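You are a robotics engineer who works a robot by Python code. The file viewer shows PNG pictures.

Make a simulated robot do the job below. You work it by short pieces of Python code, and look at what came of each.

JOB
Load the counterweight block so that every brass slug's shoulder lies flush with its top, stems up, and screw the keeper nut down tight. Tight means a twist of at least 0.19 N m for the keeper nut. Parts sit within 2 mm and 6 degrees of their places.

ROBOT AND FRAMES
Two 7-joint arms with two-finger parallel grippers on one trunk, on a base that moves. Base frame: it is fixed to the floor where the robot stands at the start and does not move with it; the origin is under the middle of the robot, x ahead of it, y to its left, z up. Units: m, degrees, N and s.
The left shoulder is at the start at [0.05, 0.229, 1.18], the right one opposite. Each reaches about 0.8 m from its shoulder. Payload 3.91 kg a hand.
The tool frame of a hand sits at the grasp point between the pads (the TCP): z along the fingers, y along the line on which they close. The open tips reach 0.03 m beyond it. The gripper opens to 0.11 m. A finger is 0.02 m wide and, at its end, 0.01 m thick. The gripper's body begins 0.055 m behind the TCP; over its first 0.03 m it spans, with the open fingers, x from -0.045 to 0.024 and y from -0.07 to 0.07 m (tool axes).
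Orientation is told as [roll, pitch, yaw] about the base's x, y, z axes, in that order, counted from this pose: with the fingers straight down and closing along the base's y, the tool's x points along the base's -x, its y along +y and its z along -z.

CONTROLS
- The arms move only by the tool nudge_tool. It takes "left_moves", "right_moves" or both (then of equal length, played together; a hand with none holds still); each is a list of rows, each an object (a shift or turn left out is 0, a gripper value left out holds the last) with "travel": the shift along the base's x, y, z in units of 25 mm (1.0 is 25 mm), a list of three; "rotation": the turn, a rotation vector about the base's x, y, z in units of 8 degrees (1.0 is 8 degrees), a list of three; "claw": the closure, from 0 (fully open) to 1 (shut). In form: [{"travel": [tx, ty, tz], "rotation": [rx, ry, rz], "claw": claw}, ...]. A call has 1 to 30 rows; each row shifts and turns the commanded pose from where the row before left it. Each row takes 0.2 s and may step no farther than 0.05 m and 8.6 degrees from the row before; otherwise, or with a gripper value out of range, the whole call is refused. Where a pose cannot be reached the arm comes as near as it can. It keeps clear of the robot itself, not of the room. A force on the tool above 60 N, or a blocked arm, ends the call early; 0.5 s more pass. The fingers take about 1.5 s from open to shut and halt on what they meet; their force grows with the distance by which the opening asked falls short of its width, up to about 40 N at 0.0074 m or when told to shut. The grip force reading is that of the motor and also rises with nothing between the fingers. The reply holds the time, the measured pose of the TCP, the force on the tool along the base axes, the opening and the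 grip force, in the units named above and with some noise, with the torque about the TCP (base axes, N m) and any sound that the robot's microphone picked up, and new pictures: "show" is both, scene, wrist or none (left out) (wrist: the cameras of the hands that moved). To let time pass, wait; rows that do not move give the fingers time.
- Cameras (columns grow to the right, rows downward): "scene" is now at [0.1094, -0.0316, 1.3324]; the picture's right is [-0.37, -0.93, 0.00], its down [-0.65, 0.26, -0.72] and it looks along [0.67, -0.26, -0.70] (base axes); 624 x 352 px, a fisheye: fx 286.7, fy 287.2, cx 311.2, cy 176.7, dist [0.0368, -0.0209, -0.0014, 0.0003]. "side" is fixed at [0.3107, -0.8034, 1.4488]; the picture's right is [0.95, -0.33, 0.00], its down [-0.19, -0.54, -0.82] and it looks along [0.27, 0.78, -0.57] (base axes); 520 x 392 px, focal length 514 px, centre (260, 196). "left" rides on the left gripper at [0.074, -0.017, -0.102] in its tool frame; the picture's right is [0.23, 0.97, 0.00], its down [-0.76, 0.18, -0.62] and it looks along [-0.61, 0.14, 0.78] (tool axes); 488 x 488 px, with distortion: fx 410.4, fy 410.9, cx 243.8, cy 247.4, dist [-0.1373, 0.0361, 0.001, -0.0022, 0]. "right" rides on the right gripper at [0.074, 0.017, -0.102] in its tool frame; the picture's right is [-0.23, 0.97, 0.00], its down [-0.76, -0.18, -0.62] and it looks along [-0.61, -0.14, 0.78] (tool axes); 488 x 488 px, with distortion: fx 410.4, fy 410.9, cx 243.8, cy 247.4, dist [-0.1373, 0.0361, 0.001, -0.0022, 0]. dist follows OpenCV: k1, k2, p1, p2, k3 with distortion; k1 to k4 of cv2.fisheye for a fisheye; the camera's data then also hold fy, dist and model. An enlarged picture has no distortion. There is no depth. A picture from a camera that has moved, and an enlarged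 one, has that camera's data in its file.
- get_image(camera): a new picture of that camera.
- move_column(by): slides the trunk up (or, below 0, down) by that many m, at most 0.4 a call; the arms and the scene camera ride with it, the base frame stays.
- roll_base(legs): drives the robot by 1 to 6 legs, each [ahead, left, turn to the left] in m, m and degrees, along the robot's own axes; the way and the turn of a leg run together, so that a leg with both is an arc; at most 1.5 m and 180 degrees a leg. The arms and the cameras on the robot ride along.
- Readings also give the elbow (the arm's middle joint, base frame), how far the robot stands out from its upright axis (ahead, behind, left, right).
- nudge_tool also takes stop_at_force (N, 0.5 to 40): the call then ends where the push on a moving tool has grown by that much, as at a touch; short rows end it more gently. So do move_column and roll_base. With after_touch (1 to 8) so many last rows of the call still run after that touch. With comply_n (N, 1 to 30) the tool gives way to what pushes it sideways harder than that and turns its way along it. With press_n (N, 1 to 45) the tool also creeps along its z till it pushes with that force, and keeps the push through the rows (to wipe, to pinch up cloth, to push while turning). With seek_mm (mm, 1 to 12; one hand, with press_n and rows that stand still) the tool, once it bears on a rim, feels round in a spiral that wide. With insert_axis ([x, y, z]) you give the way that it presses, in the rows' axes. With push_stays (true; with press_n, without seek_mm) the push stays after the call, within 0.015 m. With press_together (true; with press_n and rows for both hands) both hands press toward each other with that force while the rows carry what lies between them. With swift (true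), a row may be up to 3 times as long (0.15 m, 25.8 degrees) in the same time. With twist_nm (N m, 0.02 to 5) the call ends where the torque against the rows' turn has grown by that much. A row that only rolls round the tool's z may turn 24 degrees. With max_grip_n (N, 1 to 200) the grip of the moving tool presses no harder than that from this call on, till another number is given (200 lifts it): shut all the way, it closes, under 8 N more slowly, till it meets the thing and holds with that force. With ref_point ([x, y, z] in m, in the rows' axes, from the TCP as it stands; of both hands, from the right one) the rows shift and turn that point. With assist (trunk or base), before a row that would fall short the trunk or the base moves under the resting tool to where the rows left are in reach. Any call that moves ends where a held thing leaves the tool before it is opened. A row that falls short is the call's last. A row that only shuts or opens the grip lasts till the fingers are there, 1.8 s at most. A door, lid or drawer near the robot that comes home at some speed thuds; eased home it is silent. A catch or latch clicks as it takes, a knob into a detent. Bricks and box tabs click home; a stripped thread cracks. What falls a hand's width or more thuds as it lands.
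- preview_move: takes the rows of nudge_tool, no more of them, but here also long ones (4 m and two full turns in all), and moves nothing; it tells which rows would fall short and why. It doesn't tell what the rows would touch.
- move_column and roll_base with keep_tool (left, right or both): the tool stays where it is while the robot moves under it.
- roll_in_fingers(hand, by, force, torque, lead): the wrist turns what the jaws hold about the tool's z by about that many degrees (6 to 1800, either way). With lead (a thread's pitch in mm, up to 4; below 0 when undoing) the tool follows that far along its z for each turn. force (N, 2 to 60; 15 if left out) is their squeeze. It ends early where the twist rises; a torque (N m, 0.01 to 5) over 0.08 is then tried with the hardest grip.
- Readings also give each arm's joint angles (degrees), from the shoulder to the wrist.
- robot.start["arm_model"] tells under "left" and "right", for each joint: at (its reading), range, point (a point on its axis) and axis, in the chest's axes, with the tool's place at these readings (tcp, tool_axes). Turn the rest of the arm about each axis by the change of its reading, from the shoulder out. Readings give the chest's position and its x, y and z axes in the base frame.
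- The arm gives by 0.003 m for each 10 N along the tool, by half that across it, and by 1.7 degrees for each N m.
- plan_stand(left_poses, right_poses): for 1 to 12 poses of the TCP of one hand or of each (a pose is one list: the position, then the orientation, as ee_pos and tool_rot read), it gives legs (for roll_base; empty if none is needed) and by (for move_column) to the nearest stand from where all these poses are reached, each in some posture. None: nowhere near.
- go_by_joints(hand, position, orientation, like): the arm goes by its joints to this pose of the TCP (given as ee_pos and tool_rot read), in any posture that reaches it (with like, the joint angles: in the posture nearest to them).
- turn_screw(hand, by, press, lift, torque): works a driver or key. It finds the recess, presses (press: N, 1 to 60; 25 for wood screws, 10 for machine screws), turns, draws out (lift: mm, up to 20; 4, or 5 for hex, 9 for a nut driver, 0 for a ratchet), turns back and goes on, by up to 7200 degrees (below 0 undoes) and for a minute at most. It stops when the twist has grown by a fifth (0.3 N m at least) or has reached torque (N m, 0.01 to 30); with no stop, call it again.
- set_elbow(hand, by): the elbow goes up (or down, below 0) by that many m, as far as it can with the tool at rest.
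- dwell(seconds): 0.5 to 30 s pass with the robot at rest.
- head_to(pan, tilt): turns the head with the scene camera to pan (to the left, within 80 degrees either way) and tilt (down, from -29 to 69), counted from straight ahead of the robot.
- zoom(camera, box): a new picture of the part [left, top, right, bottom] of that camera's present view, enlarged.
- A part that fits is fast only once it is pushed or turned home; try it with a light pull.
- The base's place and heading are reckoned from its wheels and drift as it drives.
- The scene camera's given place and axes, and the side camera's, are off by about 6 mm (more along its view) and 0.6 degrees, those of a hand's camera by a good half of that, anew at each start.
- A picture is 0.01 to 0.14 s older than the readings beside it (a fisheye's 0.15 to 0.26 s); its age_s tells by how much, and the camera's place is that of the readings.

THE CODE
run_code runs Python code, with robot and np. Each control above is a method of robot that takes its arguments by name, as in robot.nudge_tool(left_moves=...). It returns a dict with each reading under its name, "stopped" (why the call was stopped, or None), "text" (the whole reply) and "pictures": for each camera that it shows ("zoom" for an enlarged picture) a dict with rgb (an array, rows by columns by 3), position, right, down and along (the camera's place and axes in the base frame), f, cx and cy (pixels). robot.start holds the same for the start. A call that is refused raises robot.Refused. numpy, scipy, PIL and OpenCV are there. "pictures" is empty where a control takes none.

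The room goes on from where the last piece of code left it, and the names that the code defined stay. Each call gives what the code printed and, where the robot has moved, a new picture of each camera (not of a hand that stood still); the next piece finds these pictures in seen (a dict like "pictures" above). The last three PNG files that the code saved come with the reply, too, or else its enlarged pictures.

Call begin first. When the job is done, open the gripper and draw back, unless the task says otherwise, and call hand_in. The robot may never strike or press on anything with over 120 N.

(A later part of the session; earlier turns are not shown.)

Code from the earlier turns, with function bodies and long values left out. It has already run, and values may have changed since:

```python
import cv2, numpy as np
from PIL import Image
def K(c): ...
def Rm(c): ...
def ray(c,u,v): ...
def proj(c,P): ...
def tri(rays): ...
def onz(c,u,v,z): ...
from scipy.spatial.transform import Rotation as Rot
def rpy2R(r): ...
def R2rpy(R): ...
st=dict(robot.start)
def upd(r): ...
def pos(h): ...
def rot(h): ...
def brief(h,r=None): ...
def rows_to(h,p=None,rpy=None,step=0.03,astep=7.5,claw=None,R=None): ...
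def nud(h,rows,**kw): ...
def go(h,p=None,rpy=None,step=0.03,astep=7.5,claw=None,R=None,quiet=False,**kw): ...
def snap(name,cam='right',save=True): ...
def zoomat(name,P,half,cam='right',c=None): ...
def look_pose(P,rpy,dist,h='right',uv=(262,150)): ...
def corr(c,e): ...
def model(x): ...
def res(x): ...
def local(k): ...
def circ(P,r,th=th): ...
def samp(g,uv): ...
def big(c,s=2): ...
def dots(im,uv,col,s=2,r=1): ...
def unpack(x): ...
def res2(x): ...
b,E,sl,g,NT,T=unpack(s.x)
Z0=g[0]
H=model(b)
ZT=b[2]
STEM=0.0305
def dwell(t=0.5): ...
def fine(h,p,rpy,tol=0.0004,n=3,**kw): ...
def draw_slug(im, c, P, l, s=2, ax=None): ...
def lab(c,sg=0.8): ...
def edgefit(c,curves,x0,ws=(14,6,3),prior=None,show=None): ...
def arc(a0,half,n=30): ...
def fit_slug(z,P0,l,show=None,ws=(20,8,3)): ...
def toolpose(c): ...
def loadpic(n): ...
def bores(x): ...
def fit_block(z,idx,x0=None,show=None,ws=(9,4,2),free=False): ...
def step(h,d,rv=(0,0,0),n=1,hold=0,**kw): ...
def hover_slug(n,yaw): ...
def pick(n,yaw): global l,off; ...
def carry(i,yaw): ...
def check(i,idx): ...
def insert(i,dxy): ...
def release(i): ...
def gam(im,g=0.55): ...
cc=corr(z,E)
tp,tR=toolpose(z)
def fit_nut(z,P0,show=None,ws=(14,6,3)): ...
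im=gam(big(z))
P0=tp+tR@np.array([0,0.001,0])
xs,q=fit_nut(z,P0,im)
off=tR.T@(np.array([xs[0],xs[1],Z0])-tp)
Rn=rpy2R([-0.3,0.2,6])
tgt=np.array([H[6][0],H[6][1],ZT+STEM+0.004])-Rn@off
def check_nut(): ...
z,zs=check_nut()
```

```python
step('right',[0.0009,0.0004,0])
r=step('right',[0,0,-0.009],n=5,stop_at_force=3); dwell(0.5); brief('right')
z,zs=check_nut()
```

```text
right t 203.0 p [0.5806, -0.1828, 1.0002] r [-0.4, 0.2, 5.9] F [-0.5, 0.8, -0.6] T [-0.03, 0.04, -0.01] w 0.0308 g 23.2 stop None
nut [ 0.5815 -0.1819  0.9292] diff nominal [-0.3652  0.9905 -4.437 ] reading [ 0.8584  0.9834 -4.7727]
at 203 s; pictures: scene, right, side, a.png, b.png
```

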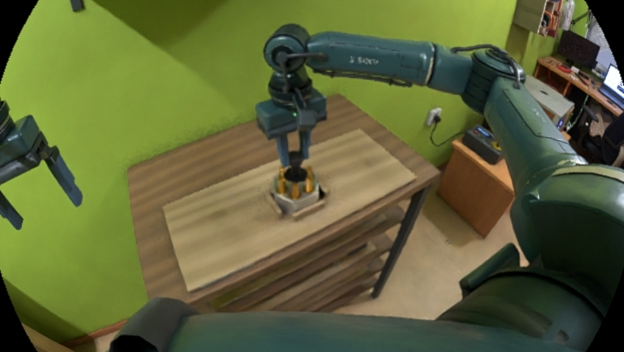

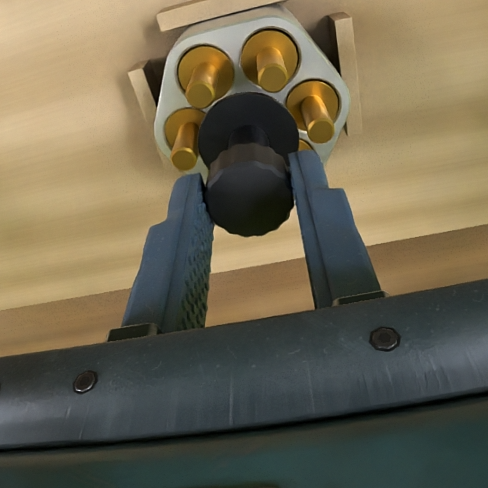

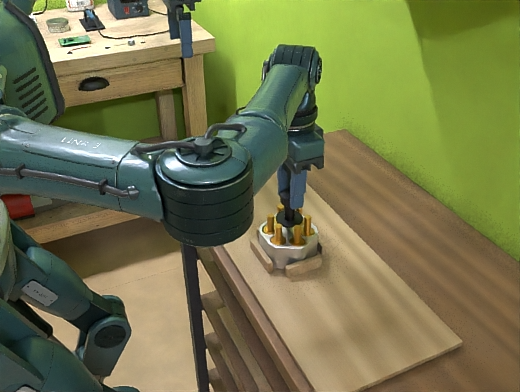

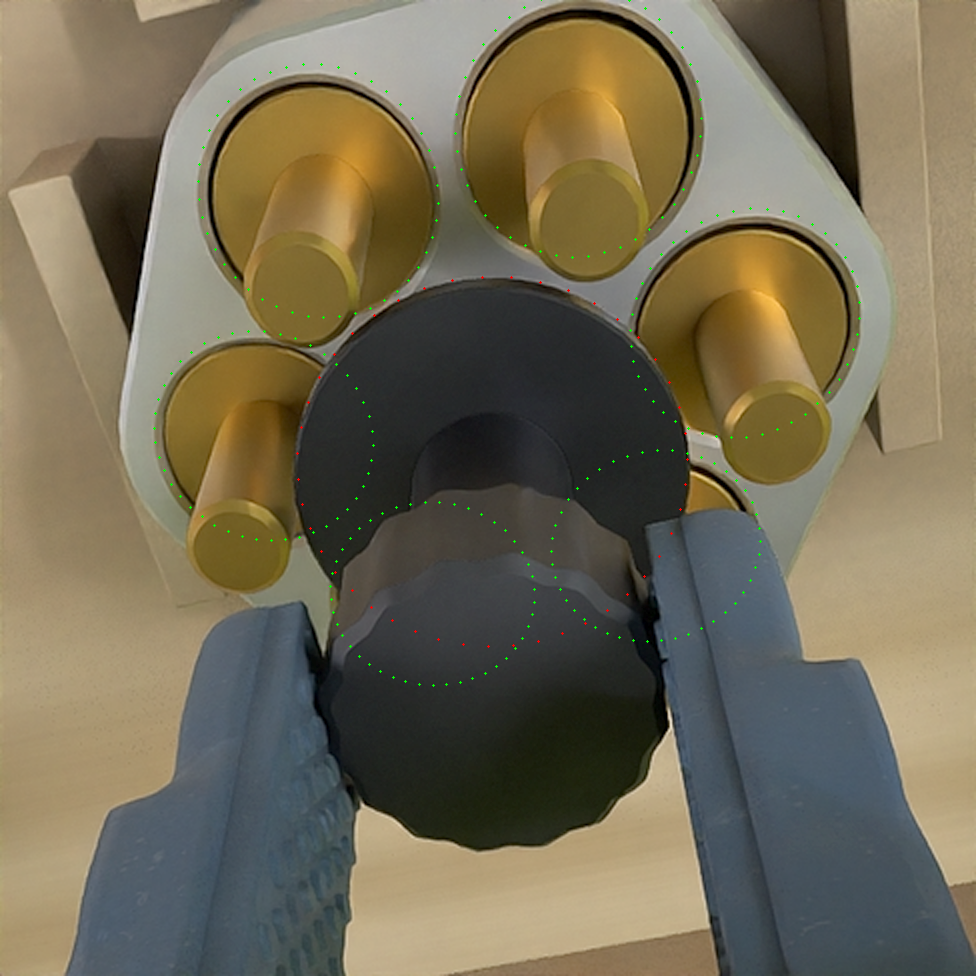

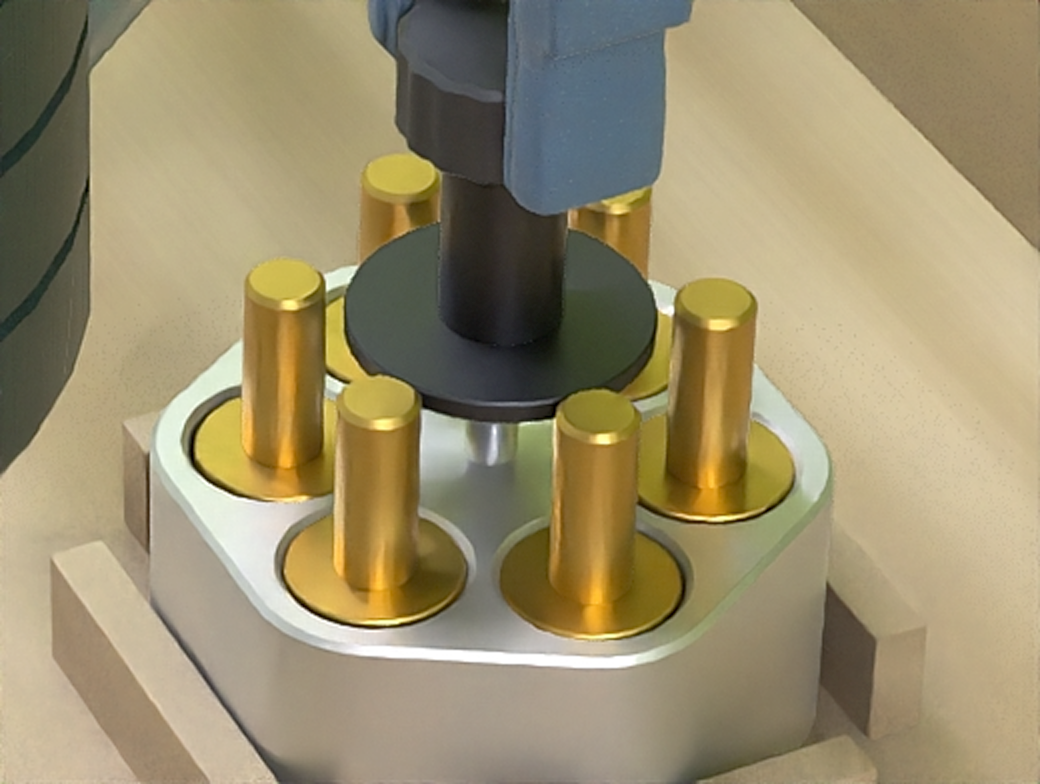

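```python
step('right',[-0.0004,0.0010,0],hold=1)
r=step('right',[0,0,-0.022],n=16,stop_at_force=3); brief('right'); dwell(0.7); brief('right')
z,zs=check_nut()
```

```text
right t 207.1 p [0.5813, -0.1802, 0.9815] r [-0.3, -0.1, 6.0] F [-0.2, 0.1, -0.3] T [-0.1, -0.01, 0.03] w 0.0308 g 23.0 stop stopped in row 16 (right hand): the force on the tool changed by as much as was asked; the commanded pose now lies on the row's line, as far along as the tool got
right t 207.8 p [0.5813, -0.1802, 0.9815] r [-0.3, -0.1, 6.0] F [0.6, 0.5, 0.1] T [-0.14, -0.01, 0.04] w 0.0308 g 22.9 stop None
nut [ 0.5812 -0.1798  0.9129] diff nominal [ 0.002  -1.1466 11.8333] reading [-0.1954 -1.7775 13.9257]
at 208 s; pictures: scene, right, side, a.png, b.png
```

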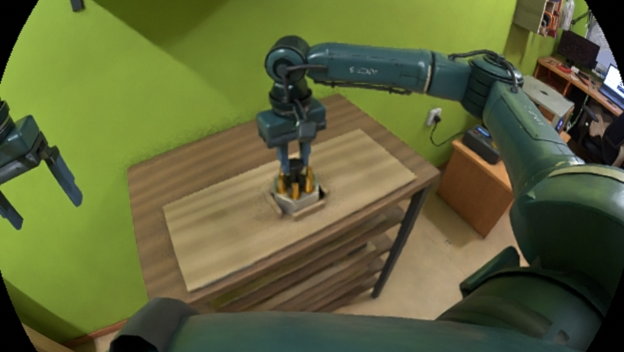

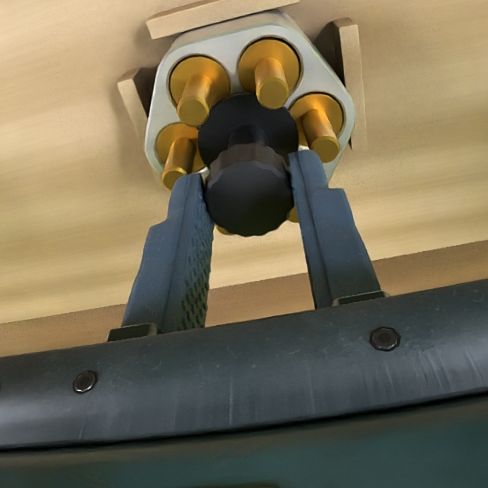

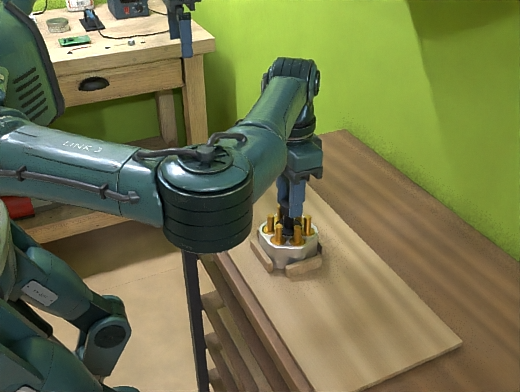

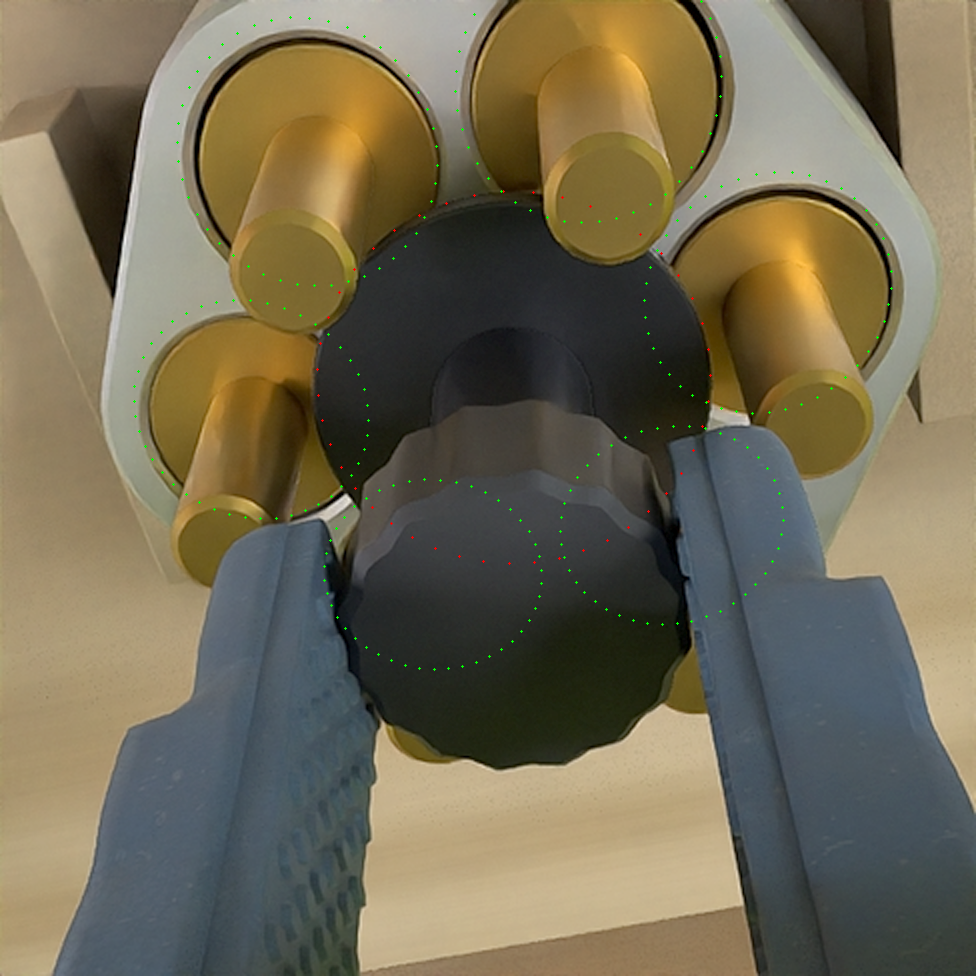

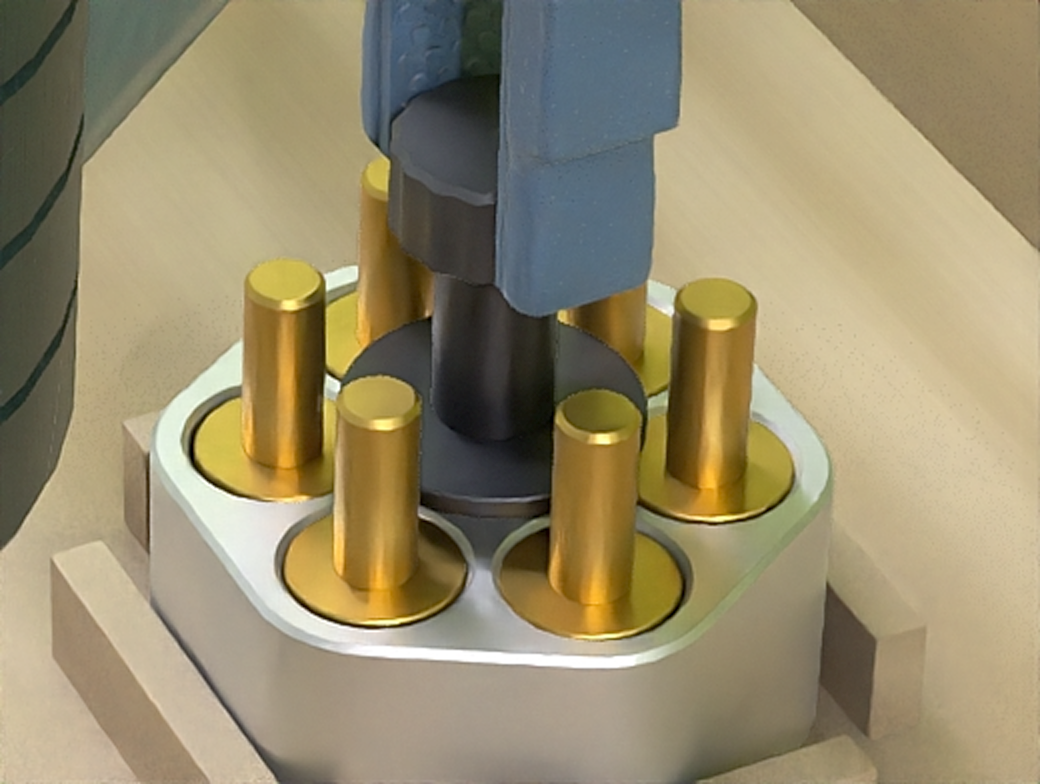

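```python
print(st['text'])
r=nud('right',[{'rotation':[0,0,-15/8]} for i in range(12)]+[{},{}],press_n=3,twist_nm=0.12)
print(r['text'])
dwell(0.7); brief('right')
zs=zoomat('sz',H[6]+[0,0,-0.005],45,cam='side'); Image.fromarray(gam(big(zs),0.75)).save('b.png')
```

```text
clock: 207.8
left_ee_pos: [0.4992, 0.2203, 1.1296]
left_tool_rot: [0.0, -0.1, 0.0]
left_wrist_force: [0.6, -0.2, -1.4]
left_mean force: [-0.09, -0.15, -0.21]
left_ft_torque: [0.02, 0.0, 0.03]
left_grip_width: 0.1101
left_grasp_force: 0.0
left_joint angles: [111.9, 53.4, -91.1, 112.1, -71.5, 100.2, -119.7]
left_elbow: [0.3341, 0.4663, 1.2601]
right_ee_pos: [0.5813, -0.1802, 0.9815]
right_tool_rot: [-0.3, -0.1, 6.0]
right_wrist_force: [0.6, 0.5, 0.1]
right_mean force: [-0.07, 0.57, 0.14]
right_ft_torque: [-0.14, -0.01, 0.04]
right_grip_width: 0.0308
right_grasp_force: 22.9
right_joint angles: [87.1, 41.2, -88.6, 97.3, -92.5, 89.9, -129.9]
right_elbow: [0.3949, -0.4201, 1.1725]
trunk travel left (down, up): [-0.406, 0.097]
robot x, y, heading: [0.1017, -0.0001, -0.1]
stands out: [0.527, 0.295, 0.527, 0.48]
chest position: [0.0999, -0.0003, 1.1867]
chest axes: [[1.0, -0.0003, 0.0], [0.0003, 1.0, -0.0001], [0.0, 0.0001, 1.0]]
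head pan, tilt: [-24.9, 45.0]
clock: 210.9
left_ee_pos: [0.499, 0.2202, 1.1297]
left_tool_rot: [0.0, -0.1, 0.0]
left_wrist_force: [0.5, 0.6, 0.2]
left_mean force: [-0.07, 0.0, -0.61]
left_ft_torque: [0.01, 0.0, -0.01]
left_grip_width: 0.1101
left_grasp_force: 0.0
left_joint angles: [111.9, 53.4, -91.1, 112.1, -71.5, 100.2, -119.7]
left_elbow: [0.3397, 0.4652, 1.2612]
right_ee_pos: [0.5811, -0.1819, 0.9819]
right_tool_rot: [-0.2, 0.1, -174.1]
right_wrist_force: [-0.4, -0.8, 2.7]
right_mean force: [-0.98, -0.99, 2.46]
right_ft_torque: [0.0, 0.1, 0.02]
right_grip_width: 0.0308
right_grasp_force: 23.4
right_joint angles: [82.7, 41.3, -82.9, 97.5, -95.1, 92.7, 49.8]
right_elbow: [0.3956, -0.4218, 1.1555]
right joints allow a turn about the tool's z of: [120.0, -220.0]
trunk travel left (down, up): [-0.406, 0.097]
robot x, y, heading: [0.1017, -0.0002, -0.1]
stands out: [0.581, 0.295, 0.527, 0.484]
chest position: [0.0997, -0.0004, 1.1867]
chest axes: [[1.0, -0.0003, 0.0002], [0.0003, 1.0, 0.0001], [-0.0002, -0.0001, 1.0]]
head pan, tilt: [-24.9, 45.0]
right t 211.6 p [0.5811, -0.1819, 0.9819] r [-0.2, 0.1, -174.1] F [0.1, 0.6, 3.6] T [0.01, 0.04, 0.0] w 0.0308 g 23.1 stop None
at 212 s; pictures: scene, right, side, b.png
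```

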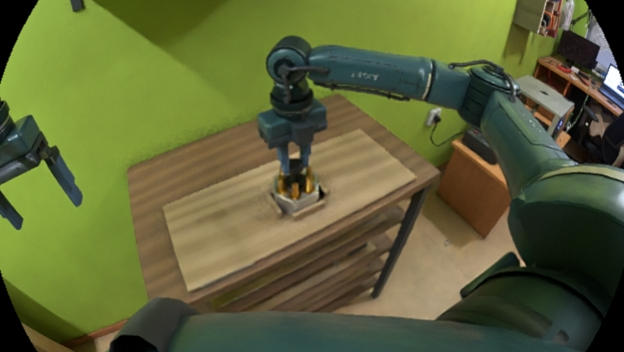

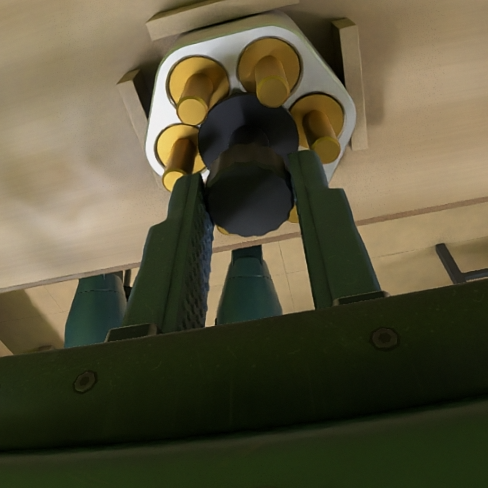

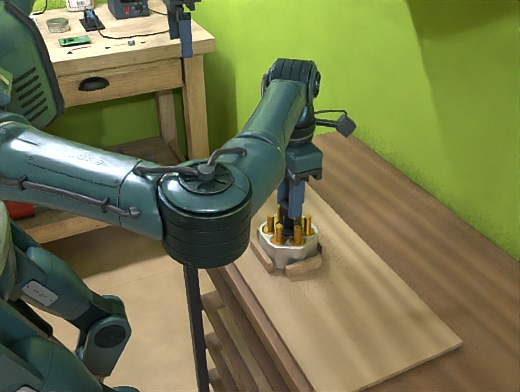

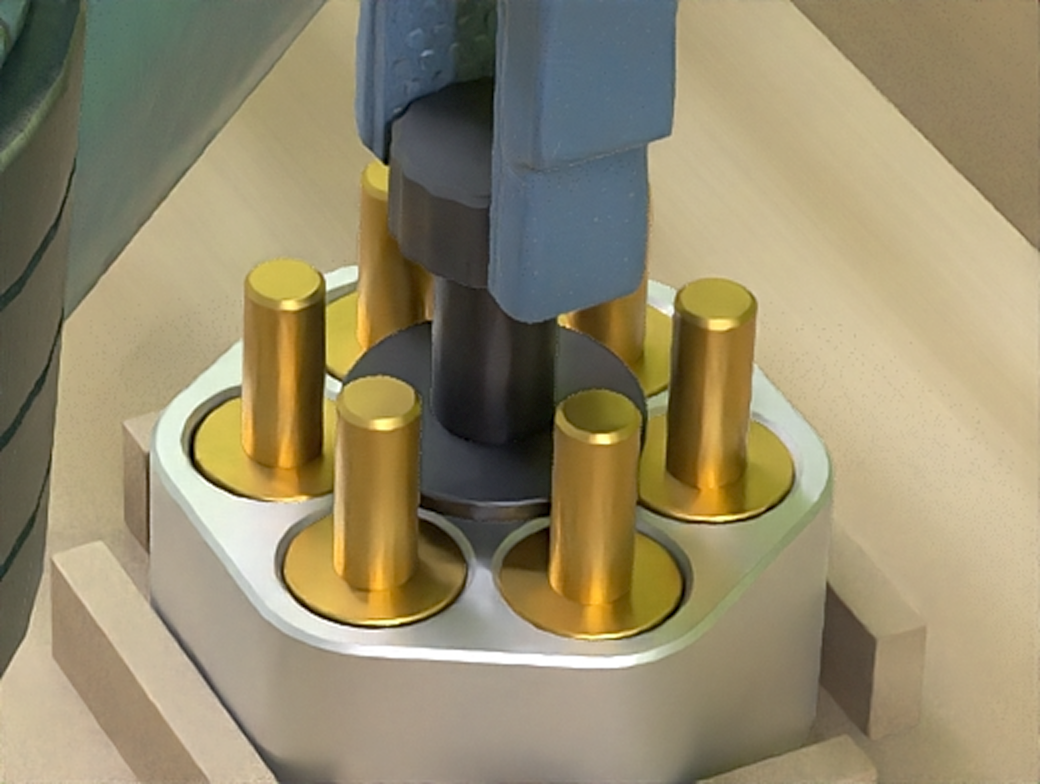

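```python
r=upd(robot.roll_in_fingers(hand='right',by=360,force=15,torque=0.26,lead=2.0))
print(r['text'])
zs=zoomat('sz',H[6]+[0,0,-0.005],45,cam='side'); Image.fromarray(gam(big(zs),0.75)).save('b.png')
```

```text
clock: 239.4
left_ee_pos: [0.4992, 0.2203, 1.1297]
left_tool_rot: [0.0, -0.1, 0.0]
left_wrist_force: [0.4, 0.2, -0.7]
left_mean force: [0.07, 0.29, 0.32]
left_ft_torque: [0.04, -0.01, -0.01]
left_grip_width: 0.1101
left_grasp_force: 0.1
left_joint angles: [111.7, 53.4, -91.2, 112.2, -71.7, 100.0, -119.7]
left_elbow: [0.3393, 0.4693, 1.2617]
right_ee_pos: [0.5819, -0.1817, 0.9806]
right_tool_rot: [-0.2, 0.1, -174.4]
right_wrist_force: [0.2, 0.1, -0.2]
right_mean force: [0.11, 0.14, 0.22]
right_ft_torque: [-0.02, 0.01, 0.02]
right_grip_width: 0.0479
right_grasp_force: 0.0
right_joint angles: [75.3, 40.1, -73.4, 97.3, -100.3, 98.0, 49.3]
right_elbow: [0.3937, -0.4138, 1.1295]
trunk travel left (down, up): [-0.406, 0.097]
robot x, y, heading: [0.1017, -0.0001, -0.1]
stands out: [0.582, 0.295, 0.527, 0.483]
chest position: [0.101, -0.0003, 1.1876]
chest axes: [[1.0, -0.0003, 0.0], [0.0003, 1.0, 0.0], [0.0, 0.0, 1.0]]
head pan, tilt: [-24.9, 45.0]
fingers rolled: 360.0
strokes: 4
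at 239 s; pictures: scene, right, side, b.png
```

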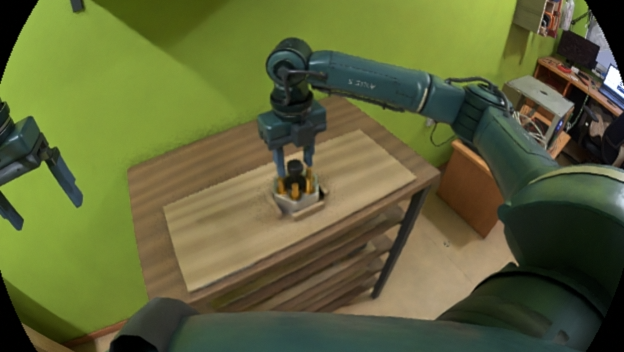

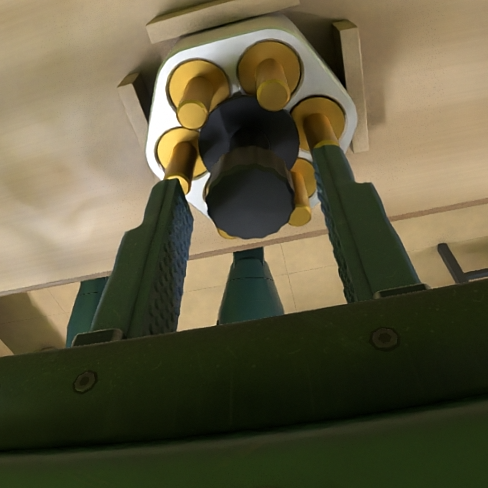

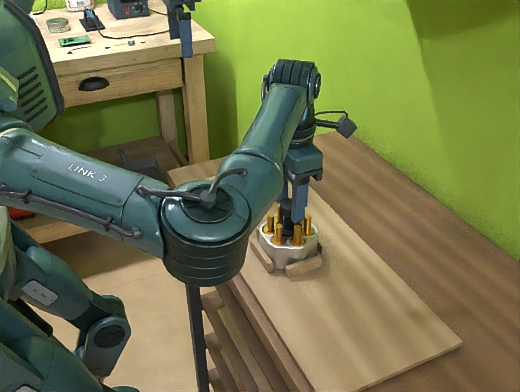

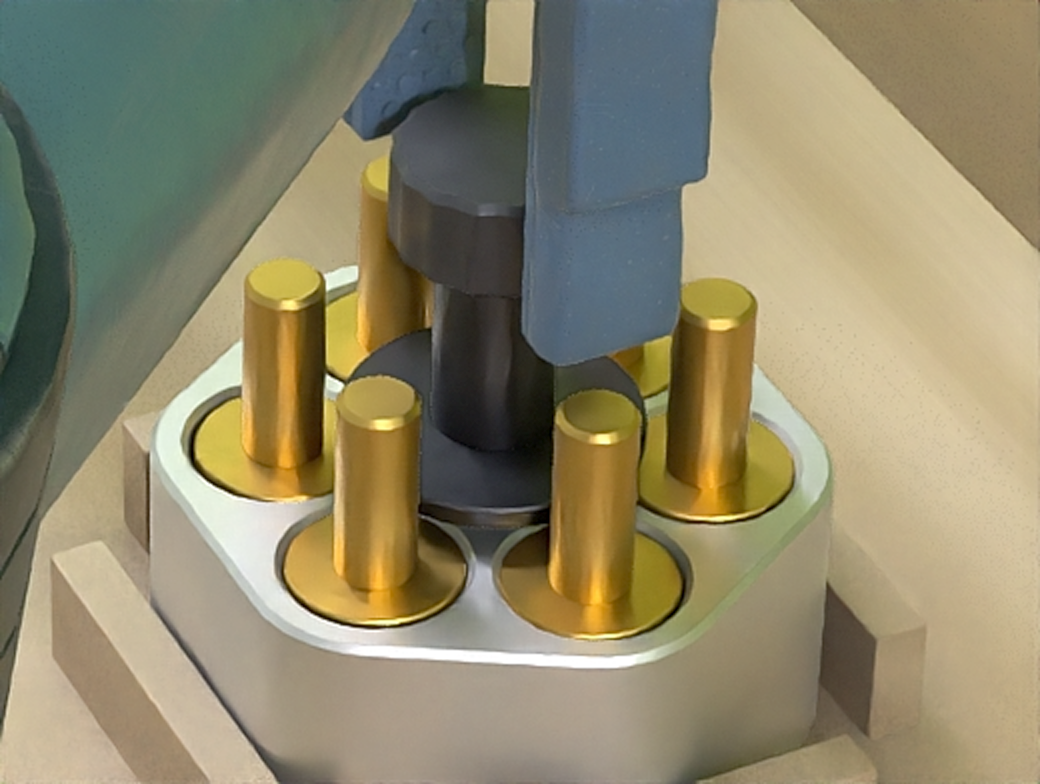

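```python
r=upd(robot.set_elbow(hand='right',by=0.08)); brief('right'); print(st['right_elbow'])
r=upd(robot.roll_in_fingers(hand='right',by=720,force=15,torque=0.26,lead=1.25))
print(r['text'])
zs=zoomat('sz',H[6]+[0,0,-0.005],45,cam='side'); Image.fromarray(gam(big(zs),0.75)).save('b.png')
```

```text
right t 240.7 p [0.5817, -0.1818, 0.9803] r [-0.3, 0.1, -174.5] F [0.1, -0.7, 0.2] T [0.04, 0.0, 0.0] w 0.0479 g 0.1 stop None
[0.3964, -0.4174, 1.2075]
clock: 292.5
left_ee_pos: [0.4992, 0.2203, 1.1296]
left_tool_rot: [0.0, -0.1, 0.0]
left_wrist_force: [-0.7, -0.1, -0.3]
left_mean force: [-0.13, 0.09, 0.0]
left_ft_torque: [0.0, 0.0, -0.02]
left_grip_width: 0.1101
left_grasp_force: 0.0
left_joint angles: [111.4, 53.5, -91.3, 112.4, -72.0, 99.7, -119.7]
left_elbow: [0.3362, 0.466, 1.262]
right_ee_pos: [0.5798, -0.1808, 0.9761]
right_tool_rot: [-0.2, 0.7, -174.6]
right_wrist_force: [0.1, 0.4, 0.8]
right_mean force: [-0.04, 0.15, -0.23]
right_ft_torque: [-0.03, 0.03, -0.01]
right_grip_width: 0.0479
right_grasp_force: 0.1
right_joint angles: [75.7, 40.6, -75.0, 97.8, -100.4, 96.3, 49.7]
right_elbow: [0.3932, -0.4162, 1.1325]
trunk travel left (down, up): [-0.41, 0.093]
robot x, y, heading: [0.1017, -0.0001, -0.1]
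stands out: [0.581, 0.295, 0.528, 0.484]
chest position: [0.1002, 0.0003, 1.1892]
chest axes: [[1.0, -0.0003, 0.0], [0.0003, 1.0, 0.0], [0.0, 0.0, 1.0]]
head pan, tilt: [-24.9, 45.0]
fingers rolled: 720.0
strokes: 6
at 293 s; pictures: scene, side, b.png
```

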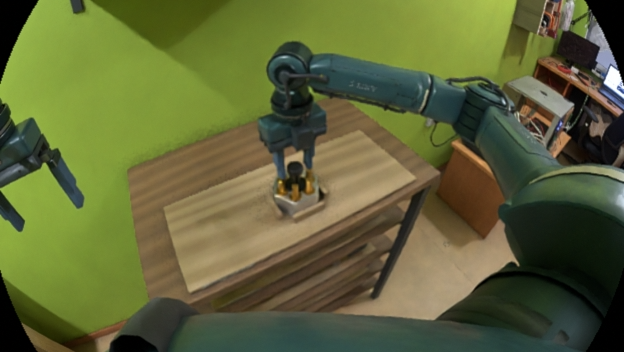

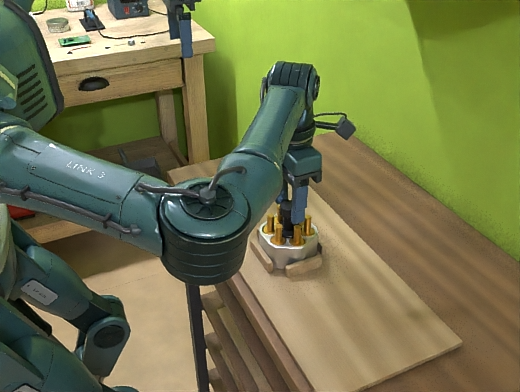

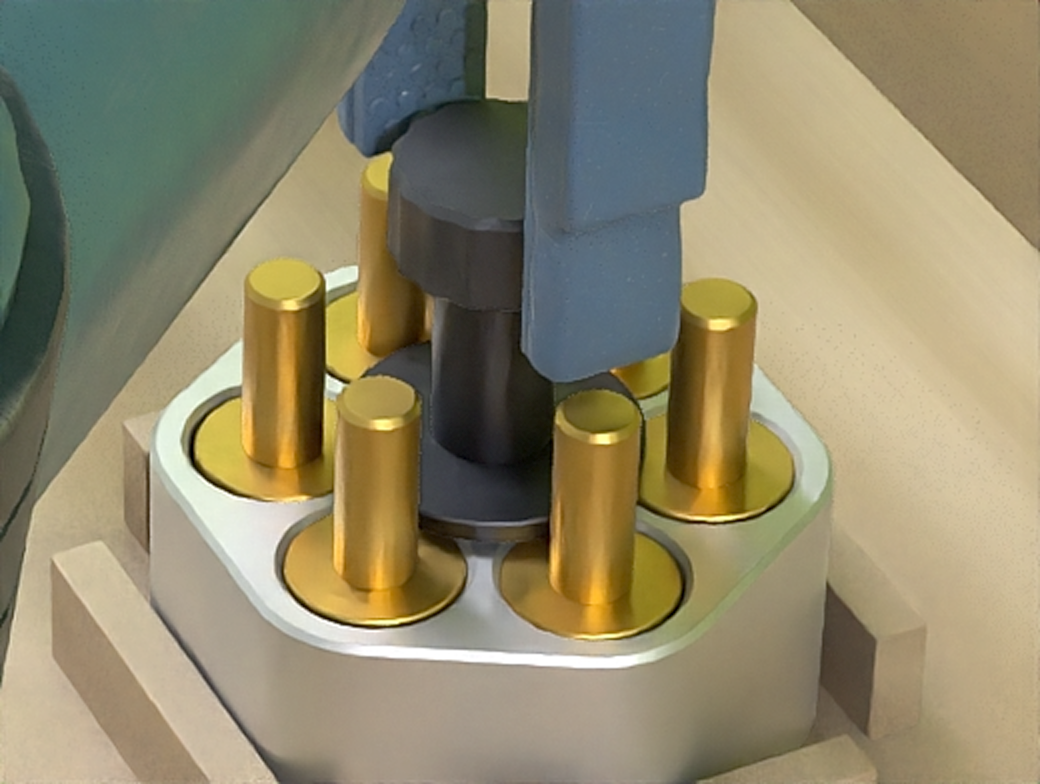

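```python
r=step('right',[0,0,0],rv=(0.2,-0.6,0),hold=1,ref_point=[0,0,-0.025]); brief('right')
r=upd(robot.roll_in_fingers(hand='right',by=720,force=15,torque=0.26,lead=1.25))
print(r['text'])
zs=zoomat('sz',H[6]+[0,0,-0.005],45,cam='side'); Image.fromarray(gam(big(zs),0.75)).save('b.png')
```

```text
right t 293.0 p [0.5794, -0.1811, 0.9762] r [-0.5, 1.4, -174.6] F [-1.3, 0.3, 0.1] T [0.0, 0.0, 0.03] w 0.0479 g 0.0 stop None
clock: 320.0
left_ee_pos: [0.4992, 0.2203, 1.1296]
left_tool_rot: [0.0, -0.1, 0.0]
left_wrist_force: [-0.9, 0.0, -0.4]
left_mean force: [-0.05, -0.08, 0.09]
left_ft_torque: [0.01, 0.03, 0.04]
left_grip_width: 0.1101
left_grasp_force: 0.1
left_joint angles: [111.4, 53.5, -91.3, 112.4, -72.0, 99.7, -119.7]
left_elbow: [0.3362, 0.466, 1.262]
right_ee_pos: [0.5803, -0.1819, 0.9775]
right_tool_rot: [-0.4, 1.5, 155.2]
right_wrist_force: [0.1, -0.2, -0.4]
right_mean force: [0.23, 0.21, -0.08]
right_ft_torque: [0.04, -0.03, 0.02]
right_grip_width: 0.0477
right_grasp_force: 0.1
right_joint angles: [72.2, 39.9, -70.3, 98.6, -103.9, 99.1, 79.9]
right_elbow: [0.3921, -0.4114, 1.1186]
trunk travel left (down, up): [-0.41, 0.093]
robot x, y, heading: [0.1017, -0.0001, -0.1]
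stands out: [0.562, 0.295, 0.528, 0.483]
chest position: [0.1002, 0.0003, 1.1892]
chest axes: [[1.0, -0.0003, 0.0], [0.0003, 1.0, 0.0], [0.0, 0.0, 1.0]]
head pan, tilt: [-24.9, 45.0]
fingers rolled: 207.0
strokes: 4
stopped: the twist at the wrist rose to the torque asked for
at 320 s; pictures: scene, right, side, b.png
```

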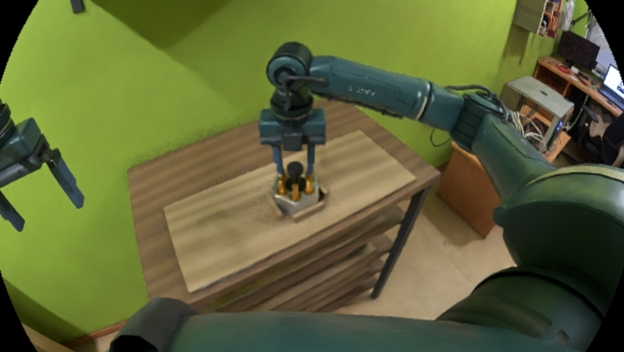

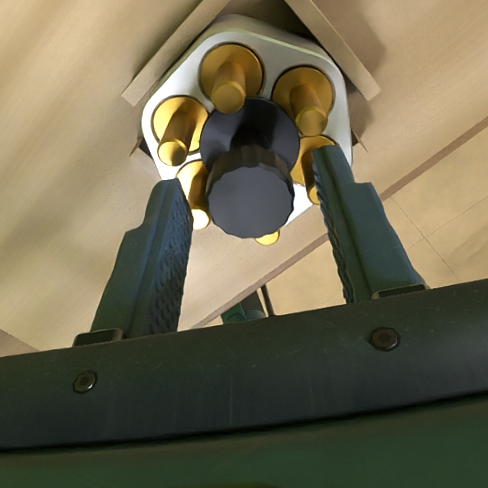

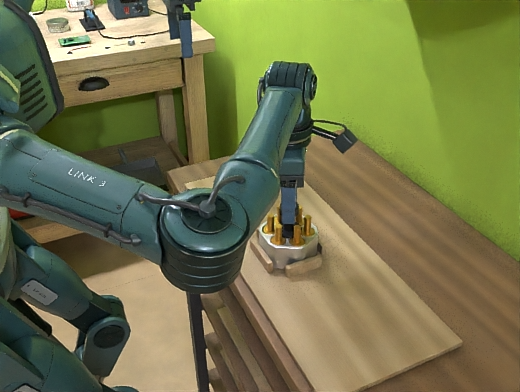

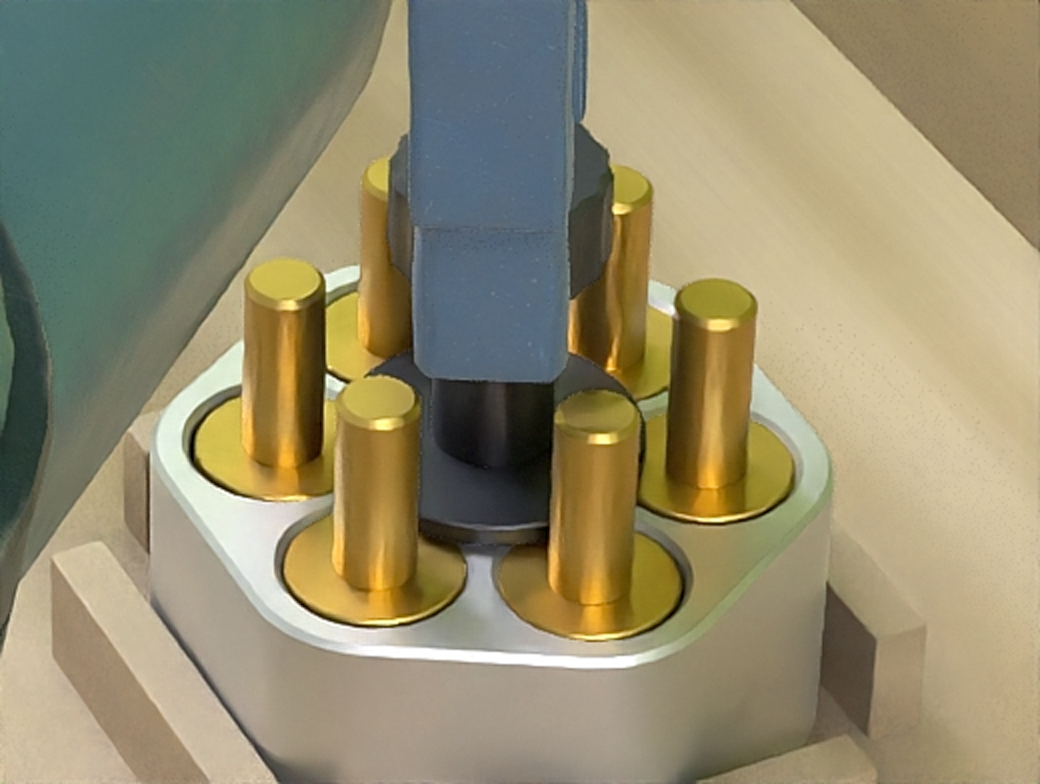

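```python
r=upd(robot.set_elbow(hand='right',by=0.08))
rv=Rot.from_matrix(rpy2R([0,0,155.2])@rot('right').T).as_rotvec(degrees=True)
step('right',[0,0,0],rv=rv,hold=1,ref_point=[0,0,-0.025]); dwell(0.5); brief('right')
z=zoomat('hz',H[6]+[0,0,0.015],120); tp,tR=toolpose(z); print(tp)
def meanT(n=6):
    T=[];F=[]
    for i in range(n):
        dwell(0.5); T.append(st['right_ft_torque']); F.append(st['right_mean force'])
    return np.mean(T,0),np.mean(F,0)
print('open',*meanT())
nud('right',[{'claw':1.0}],max_grip_n=40); brief('right')
print('shut',*meanT())
zs=zoomat('sz',H[6]+[0,0,-0.005],45,cam='side'); Image.fromarray(gam(big(zs),0.75)).save('b.png')
z=zoomat('t0',H[6]+[0,0,0.025],120); Image.fromarray(gam(big(z),0.75)).save('a.png')
```

```text
right t 322.3 p [0.5811, -0.1812, 0.9775] r [0.0, 0.0, 155.2] F [0.4, 0.3, 0.0] T [0.02, 0.02, -0.01] w 0.0477 g 0.0 stop None
[ 0.5827 -0.1812  0.9774]
open [-0.0133  0.0033  0.0083] [0.0683 0.0483 0.1   ]
right t 326.1 p [0.5811, -0.1813, 0.9776] r [0.0, 0.0, 155.2] F [0.5, 0.4, 0.7] T [0.05, -0.04, 0.03] w 0.0304 g 39.7 stop None
shut [0.0017 0.01   0.005 ] [-0.1067 -0.1533 -0.2   ]
at 329 s; pictures: scene, right, side, b.png, a.png
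```

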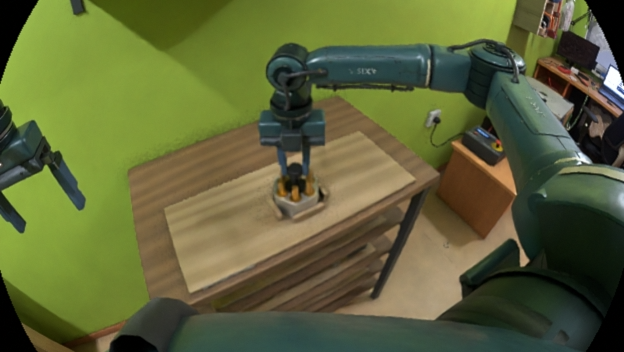

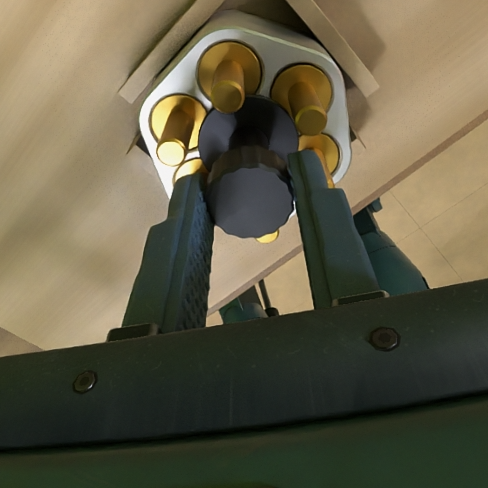

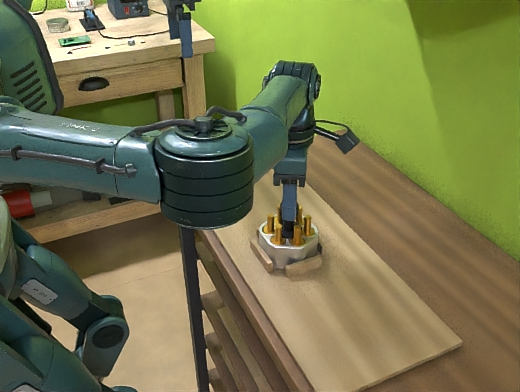

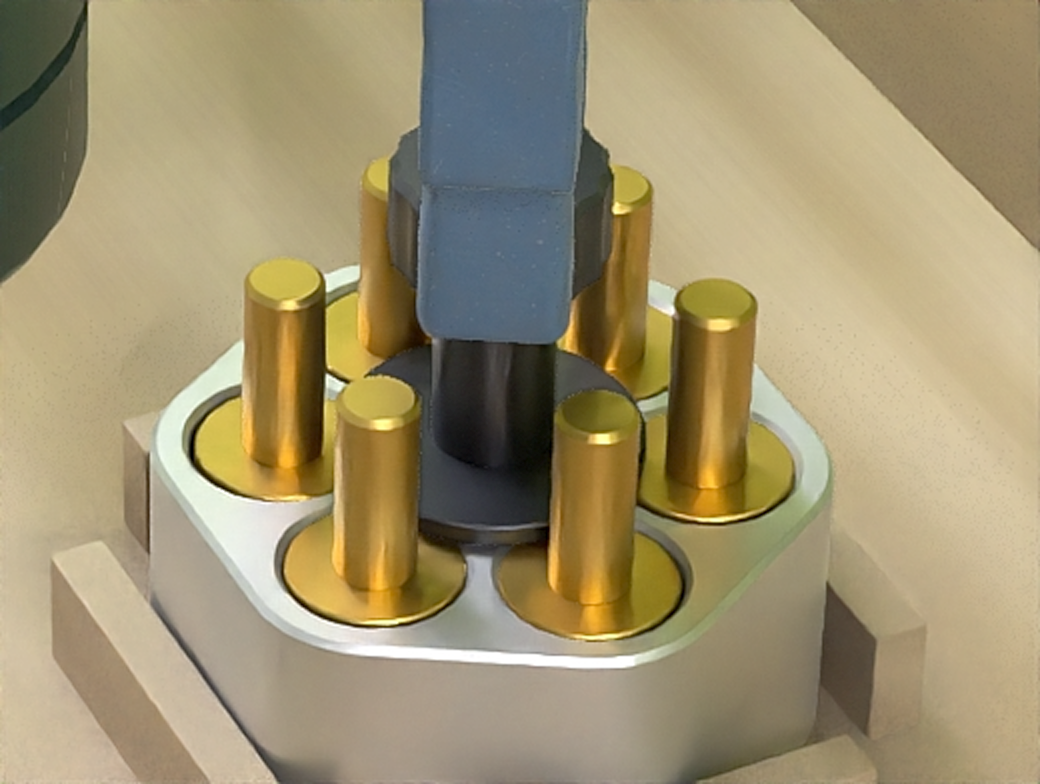

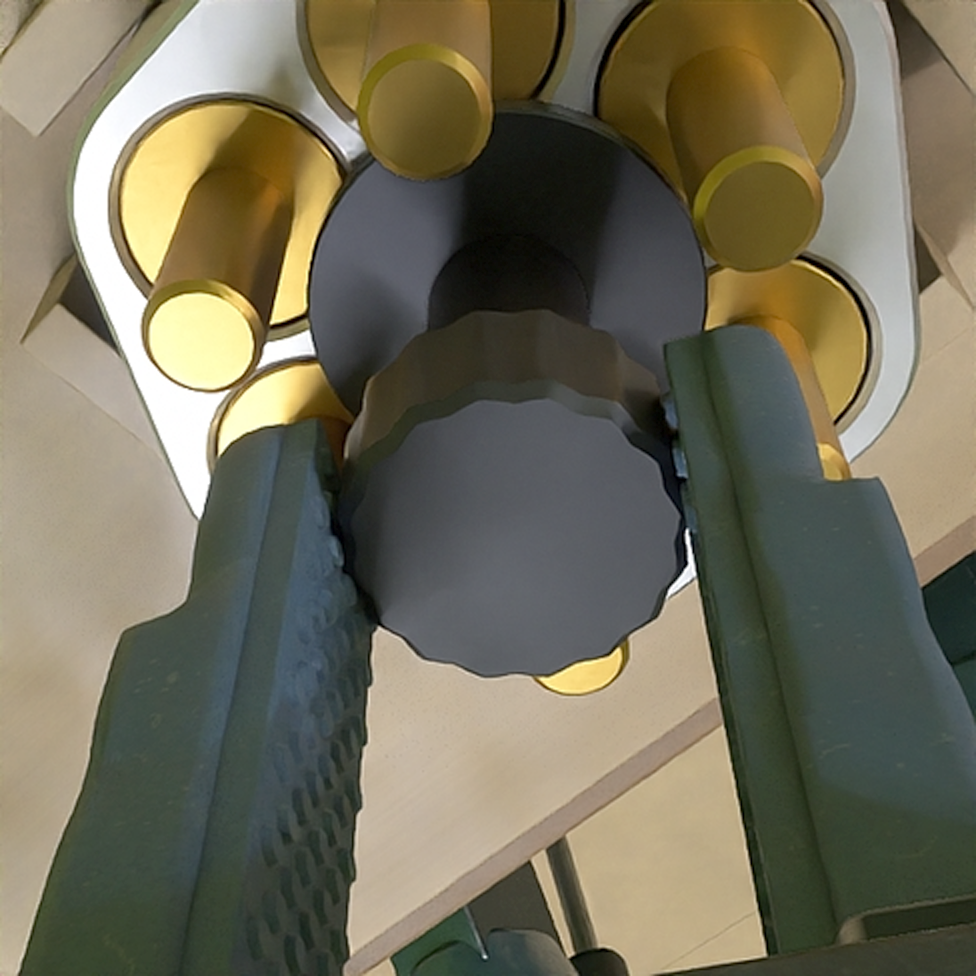

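```python
for k in range(24):
    r=step('right',[0,0,0],rv=(0,0,-0.5),hold=1)
    t0=st['right_ft_torque'][2]
    if 'sound' in r['text']: print(r['text'])
    T,F=meanT(3)
    print(k,st['right_tool_rot'],t0,T,F,st['right_grasp_force'])
    if abs(T[2])>0.24 or abs(t0)>0.3: break
print('held',*meanT(6))
zs=zoomat('sz',H[6]+[0,0,-0.005],45,cam='side'); Image.fromarray(gam(big(zs),0.75)).save('b.png')
```

```text
0 [0.0, 0.0, 155.1] 0.24 [-0.0033 -0.01    0.2567] [ 0.0933 -0.3733  0.0467] 39.7
held [0.     0.0117 0.24  ] [-0.0417 -0.1967 -0.0233]
at 334 s; pictures: scene, side, b.png
```

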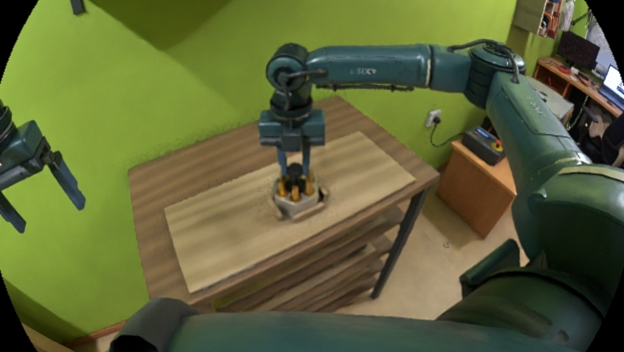

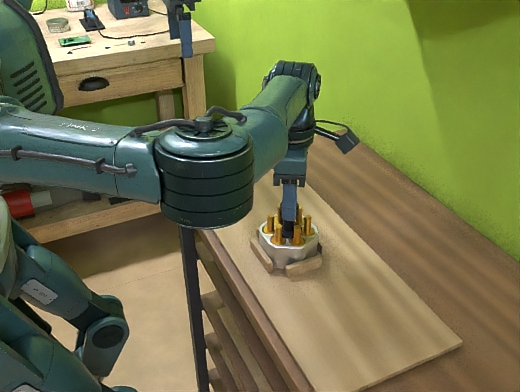

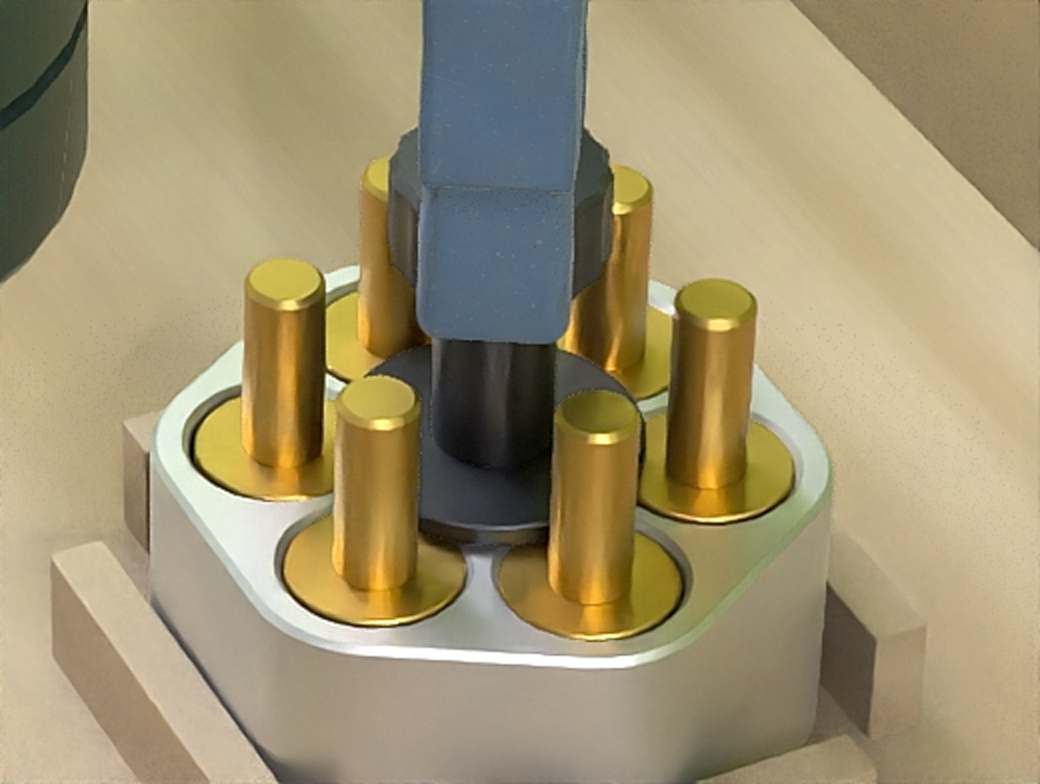

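```python
step('right',[0,0,0],rv=(0,0,0.4),hold=1); brief('right')
nud('right',[{'claw':0.5}]); brief('right')
step('right',[0,0,0.07],n=6,stop_at_force=6); brief('right')
# turn back the way the wrist came (counter-clockwise)
r=nud('right',[{'rotation':[0,0,20/8],'claw':0.0} for i in range(10)]); brief('right')
rp=[0,-22,6]
p=look_pose(H[6]+[0,0,-0.015],rp,0.26,uv=(255,250)); print(p)
print(robot.preview_move(right_moves=rows_to('right',p,rp))['text'])
zs=zoomat('sz',H[6]+[0,0,-0.005],45,cam='side'); Image.fromarray(gam(big(zs),0.75)).save('b.png')
```

```text
right t 334.7 p [0.5811, -0.1813, 0.9776] r [0.0, 0.0, 155.1] F [0.6, 0.1, -0.7] T [-0.01, -0.02, 0.07] w 0.0304 g 40.4 stop None
right t 335.5 p [0.5811, -0.1814, 0.9776] r [0.0, 0.0, 155.1] F [-0.3, -0.2, -0.3] T [0.0, -0.01, -0.02] w 0.0545 g 0.0 stop None
right t 338.8 p [0.581, -0.1815, 1.0469] r [0.0, 0.0, 155.1] F [0.6, 0.0, -0.7] T [-0.02, -0.01, 0.02] w 0.0545 g 0.1 stop None
right t 341.2 p [0.5817, -0.1811, 1.0468] r [0.0, -0.3, -4.5] F [0.1, 0.6, 0.6] T [-0.03, -0.02, 0.01] w 0.11 g 0.2 stop None
[ 0.4621 -0.1806  0.9694]
every row is in reach
at 341 s; pictures: scene, right, side, b.png
```

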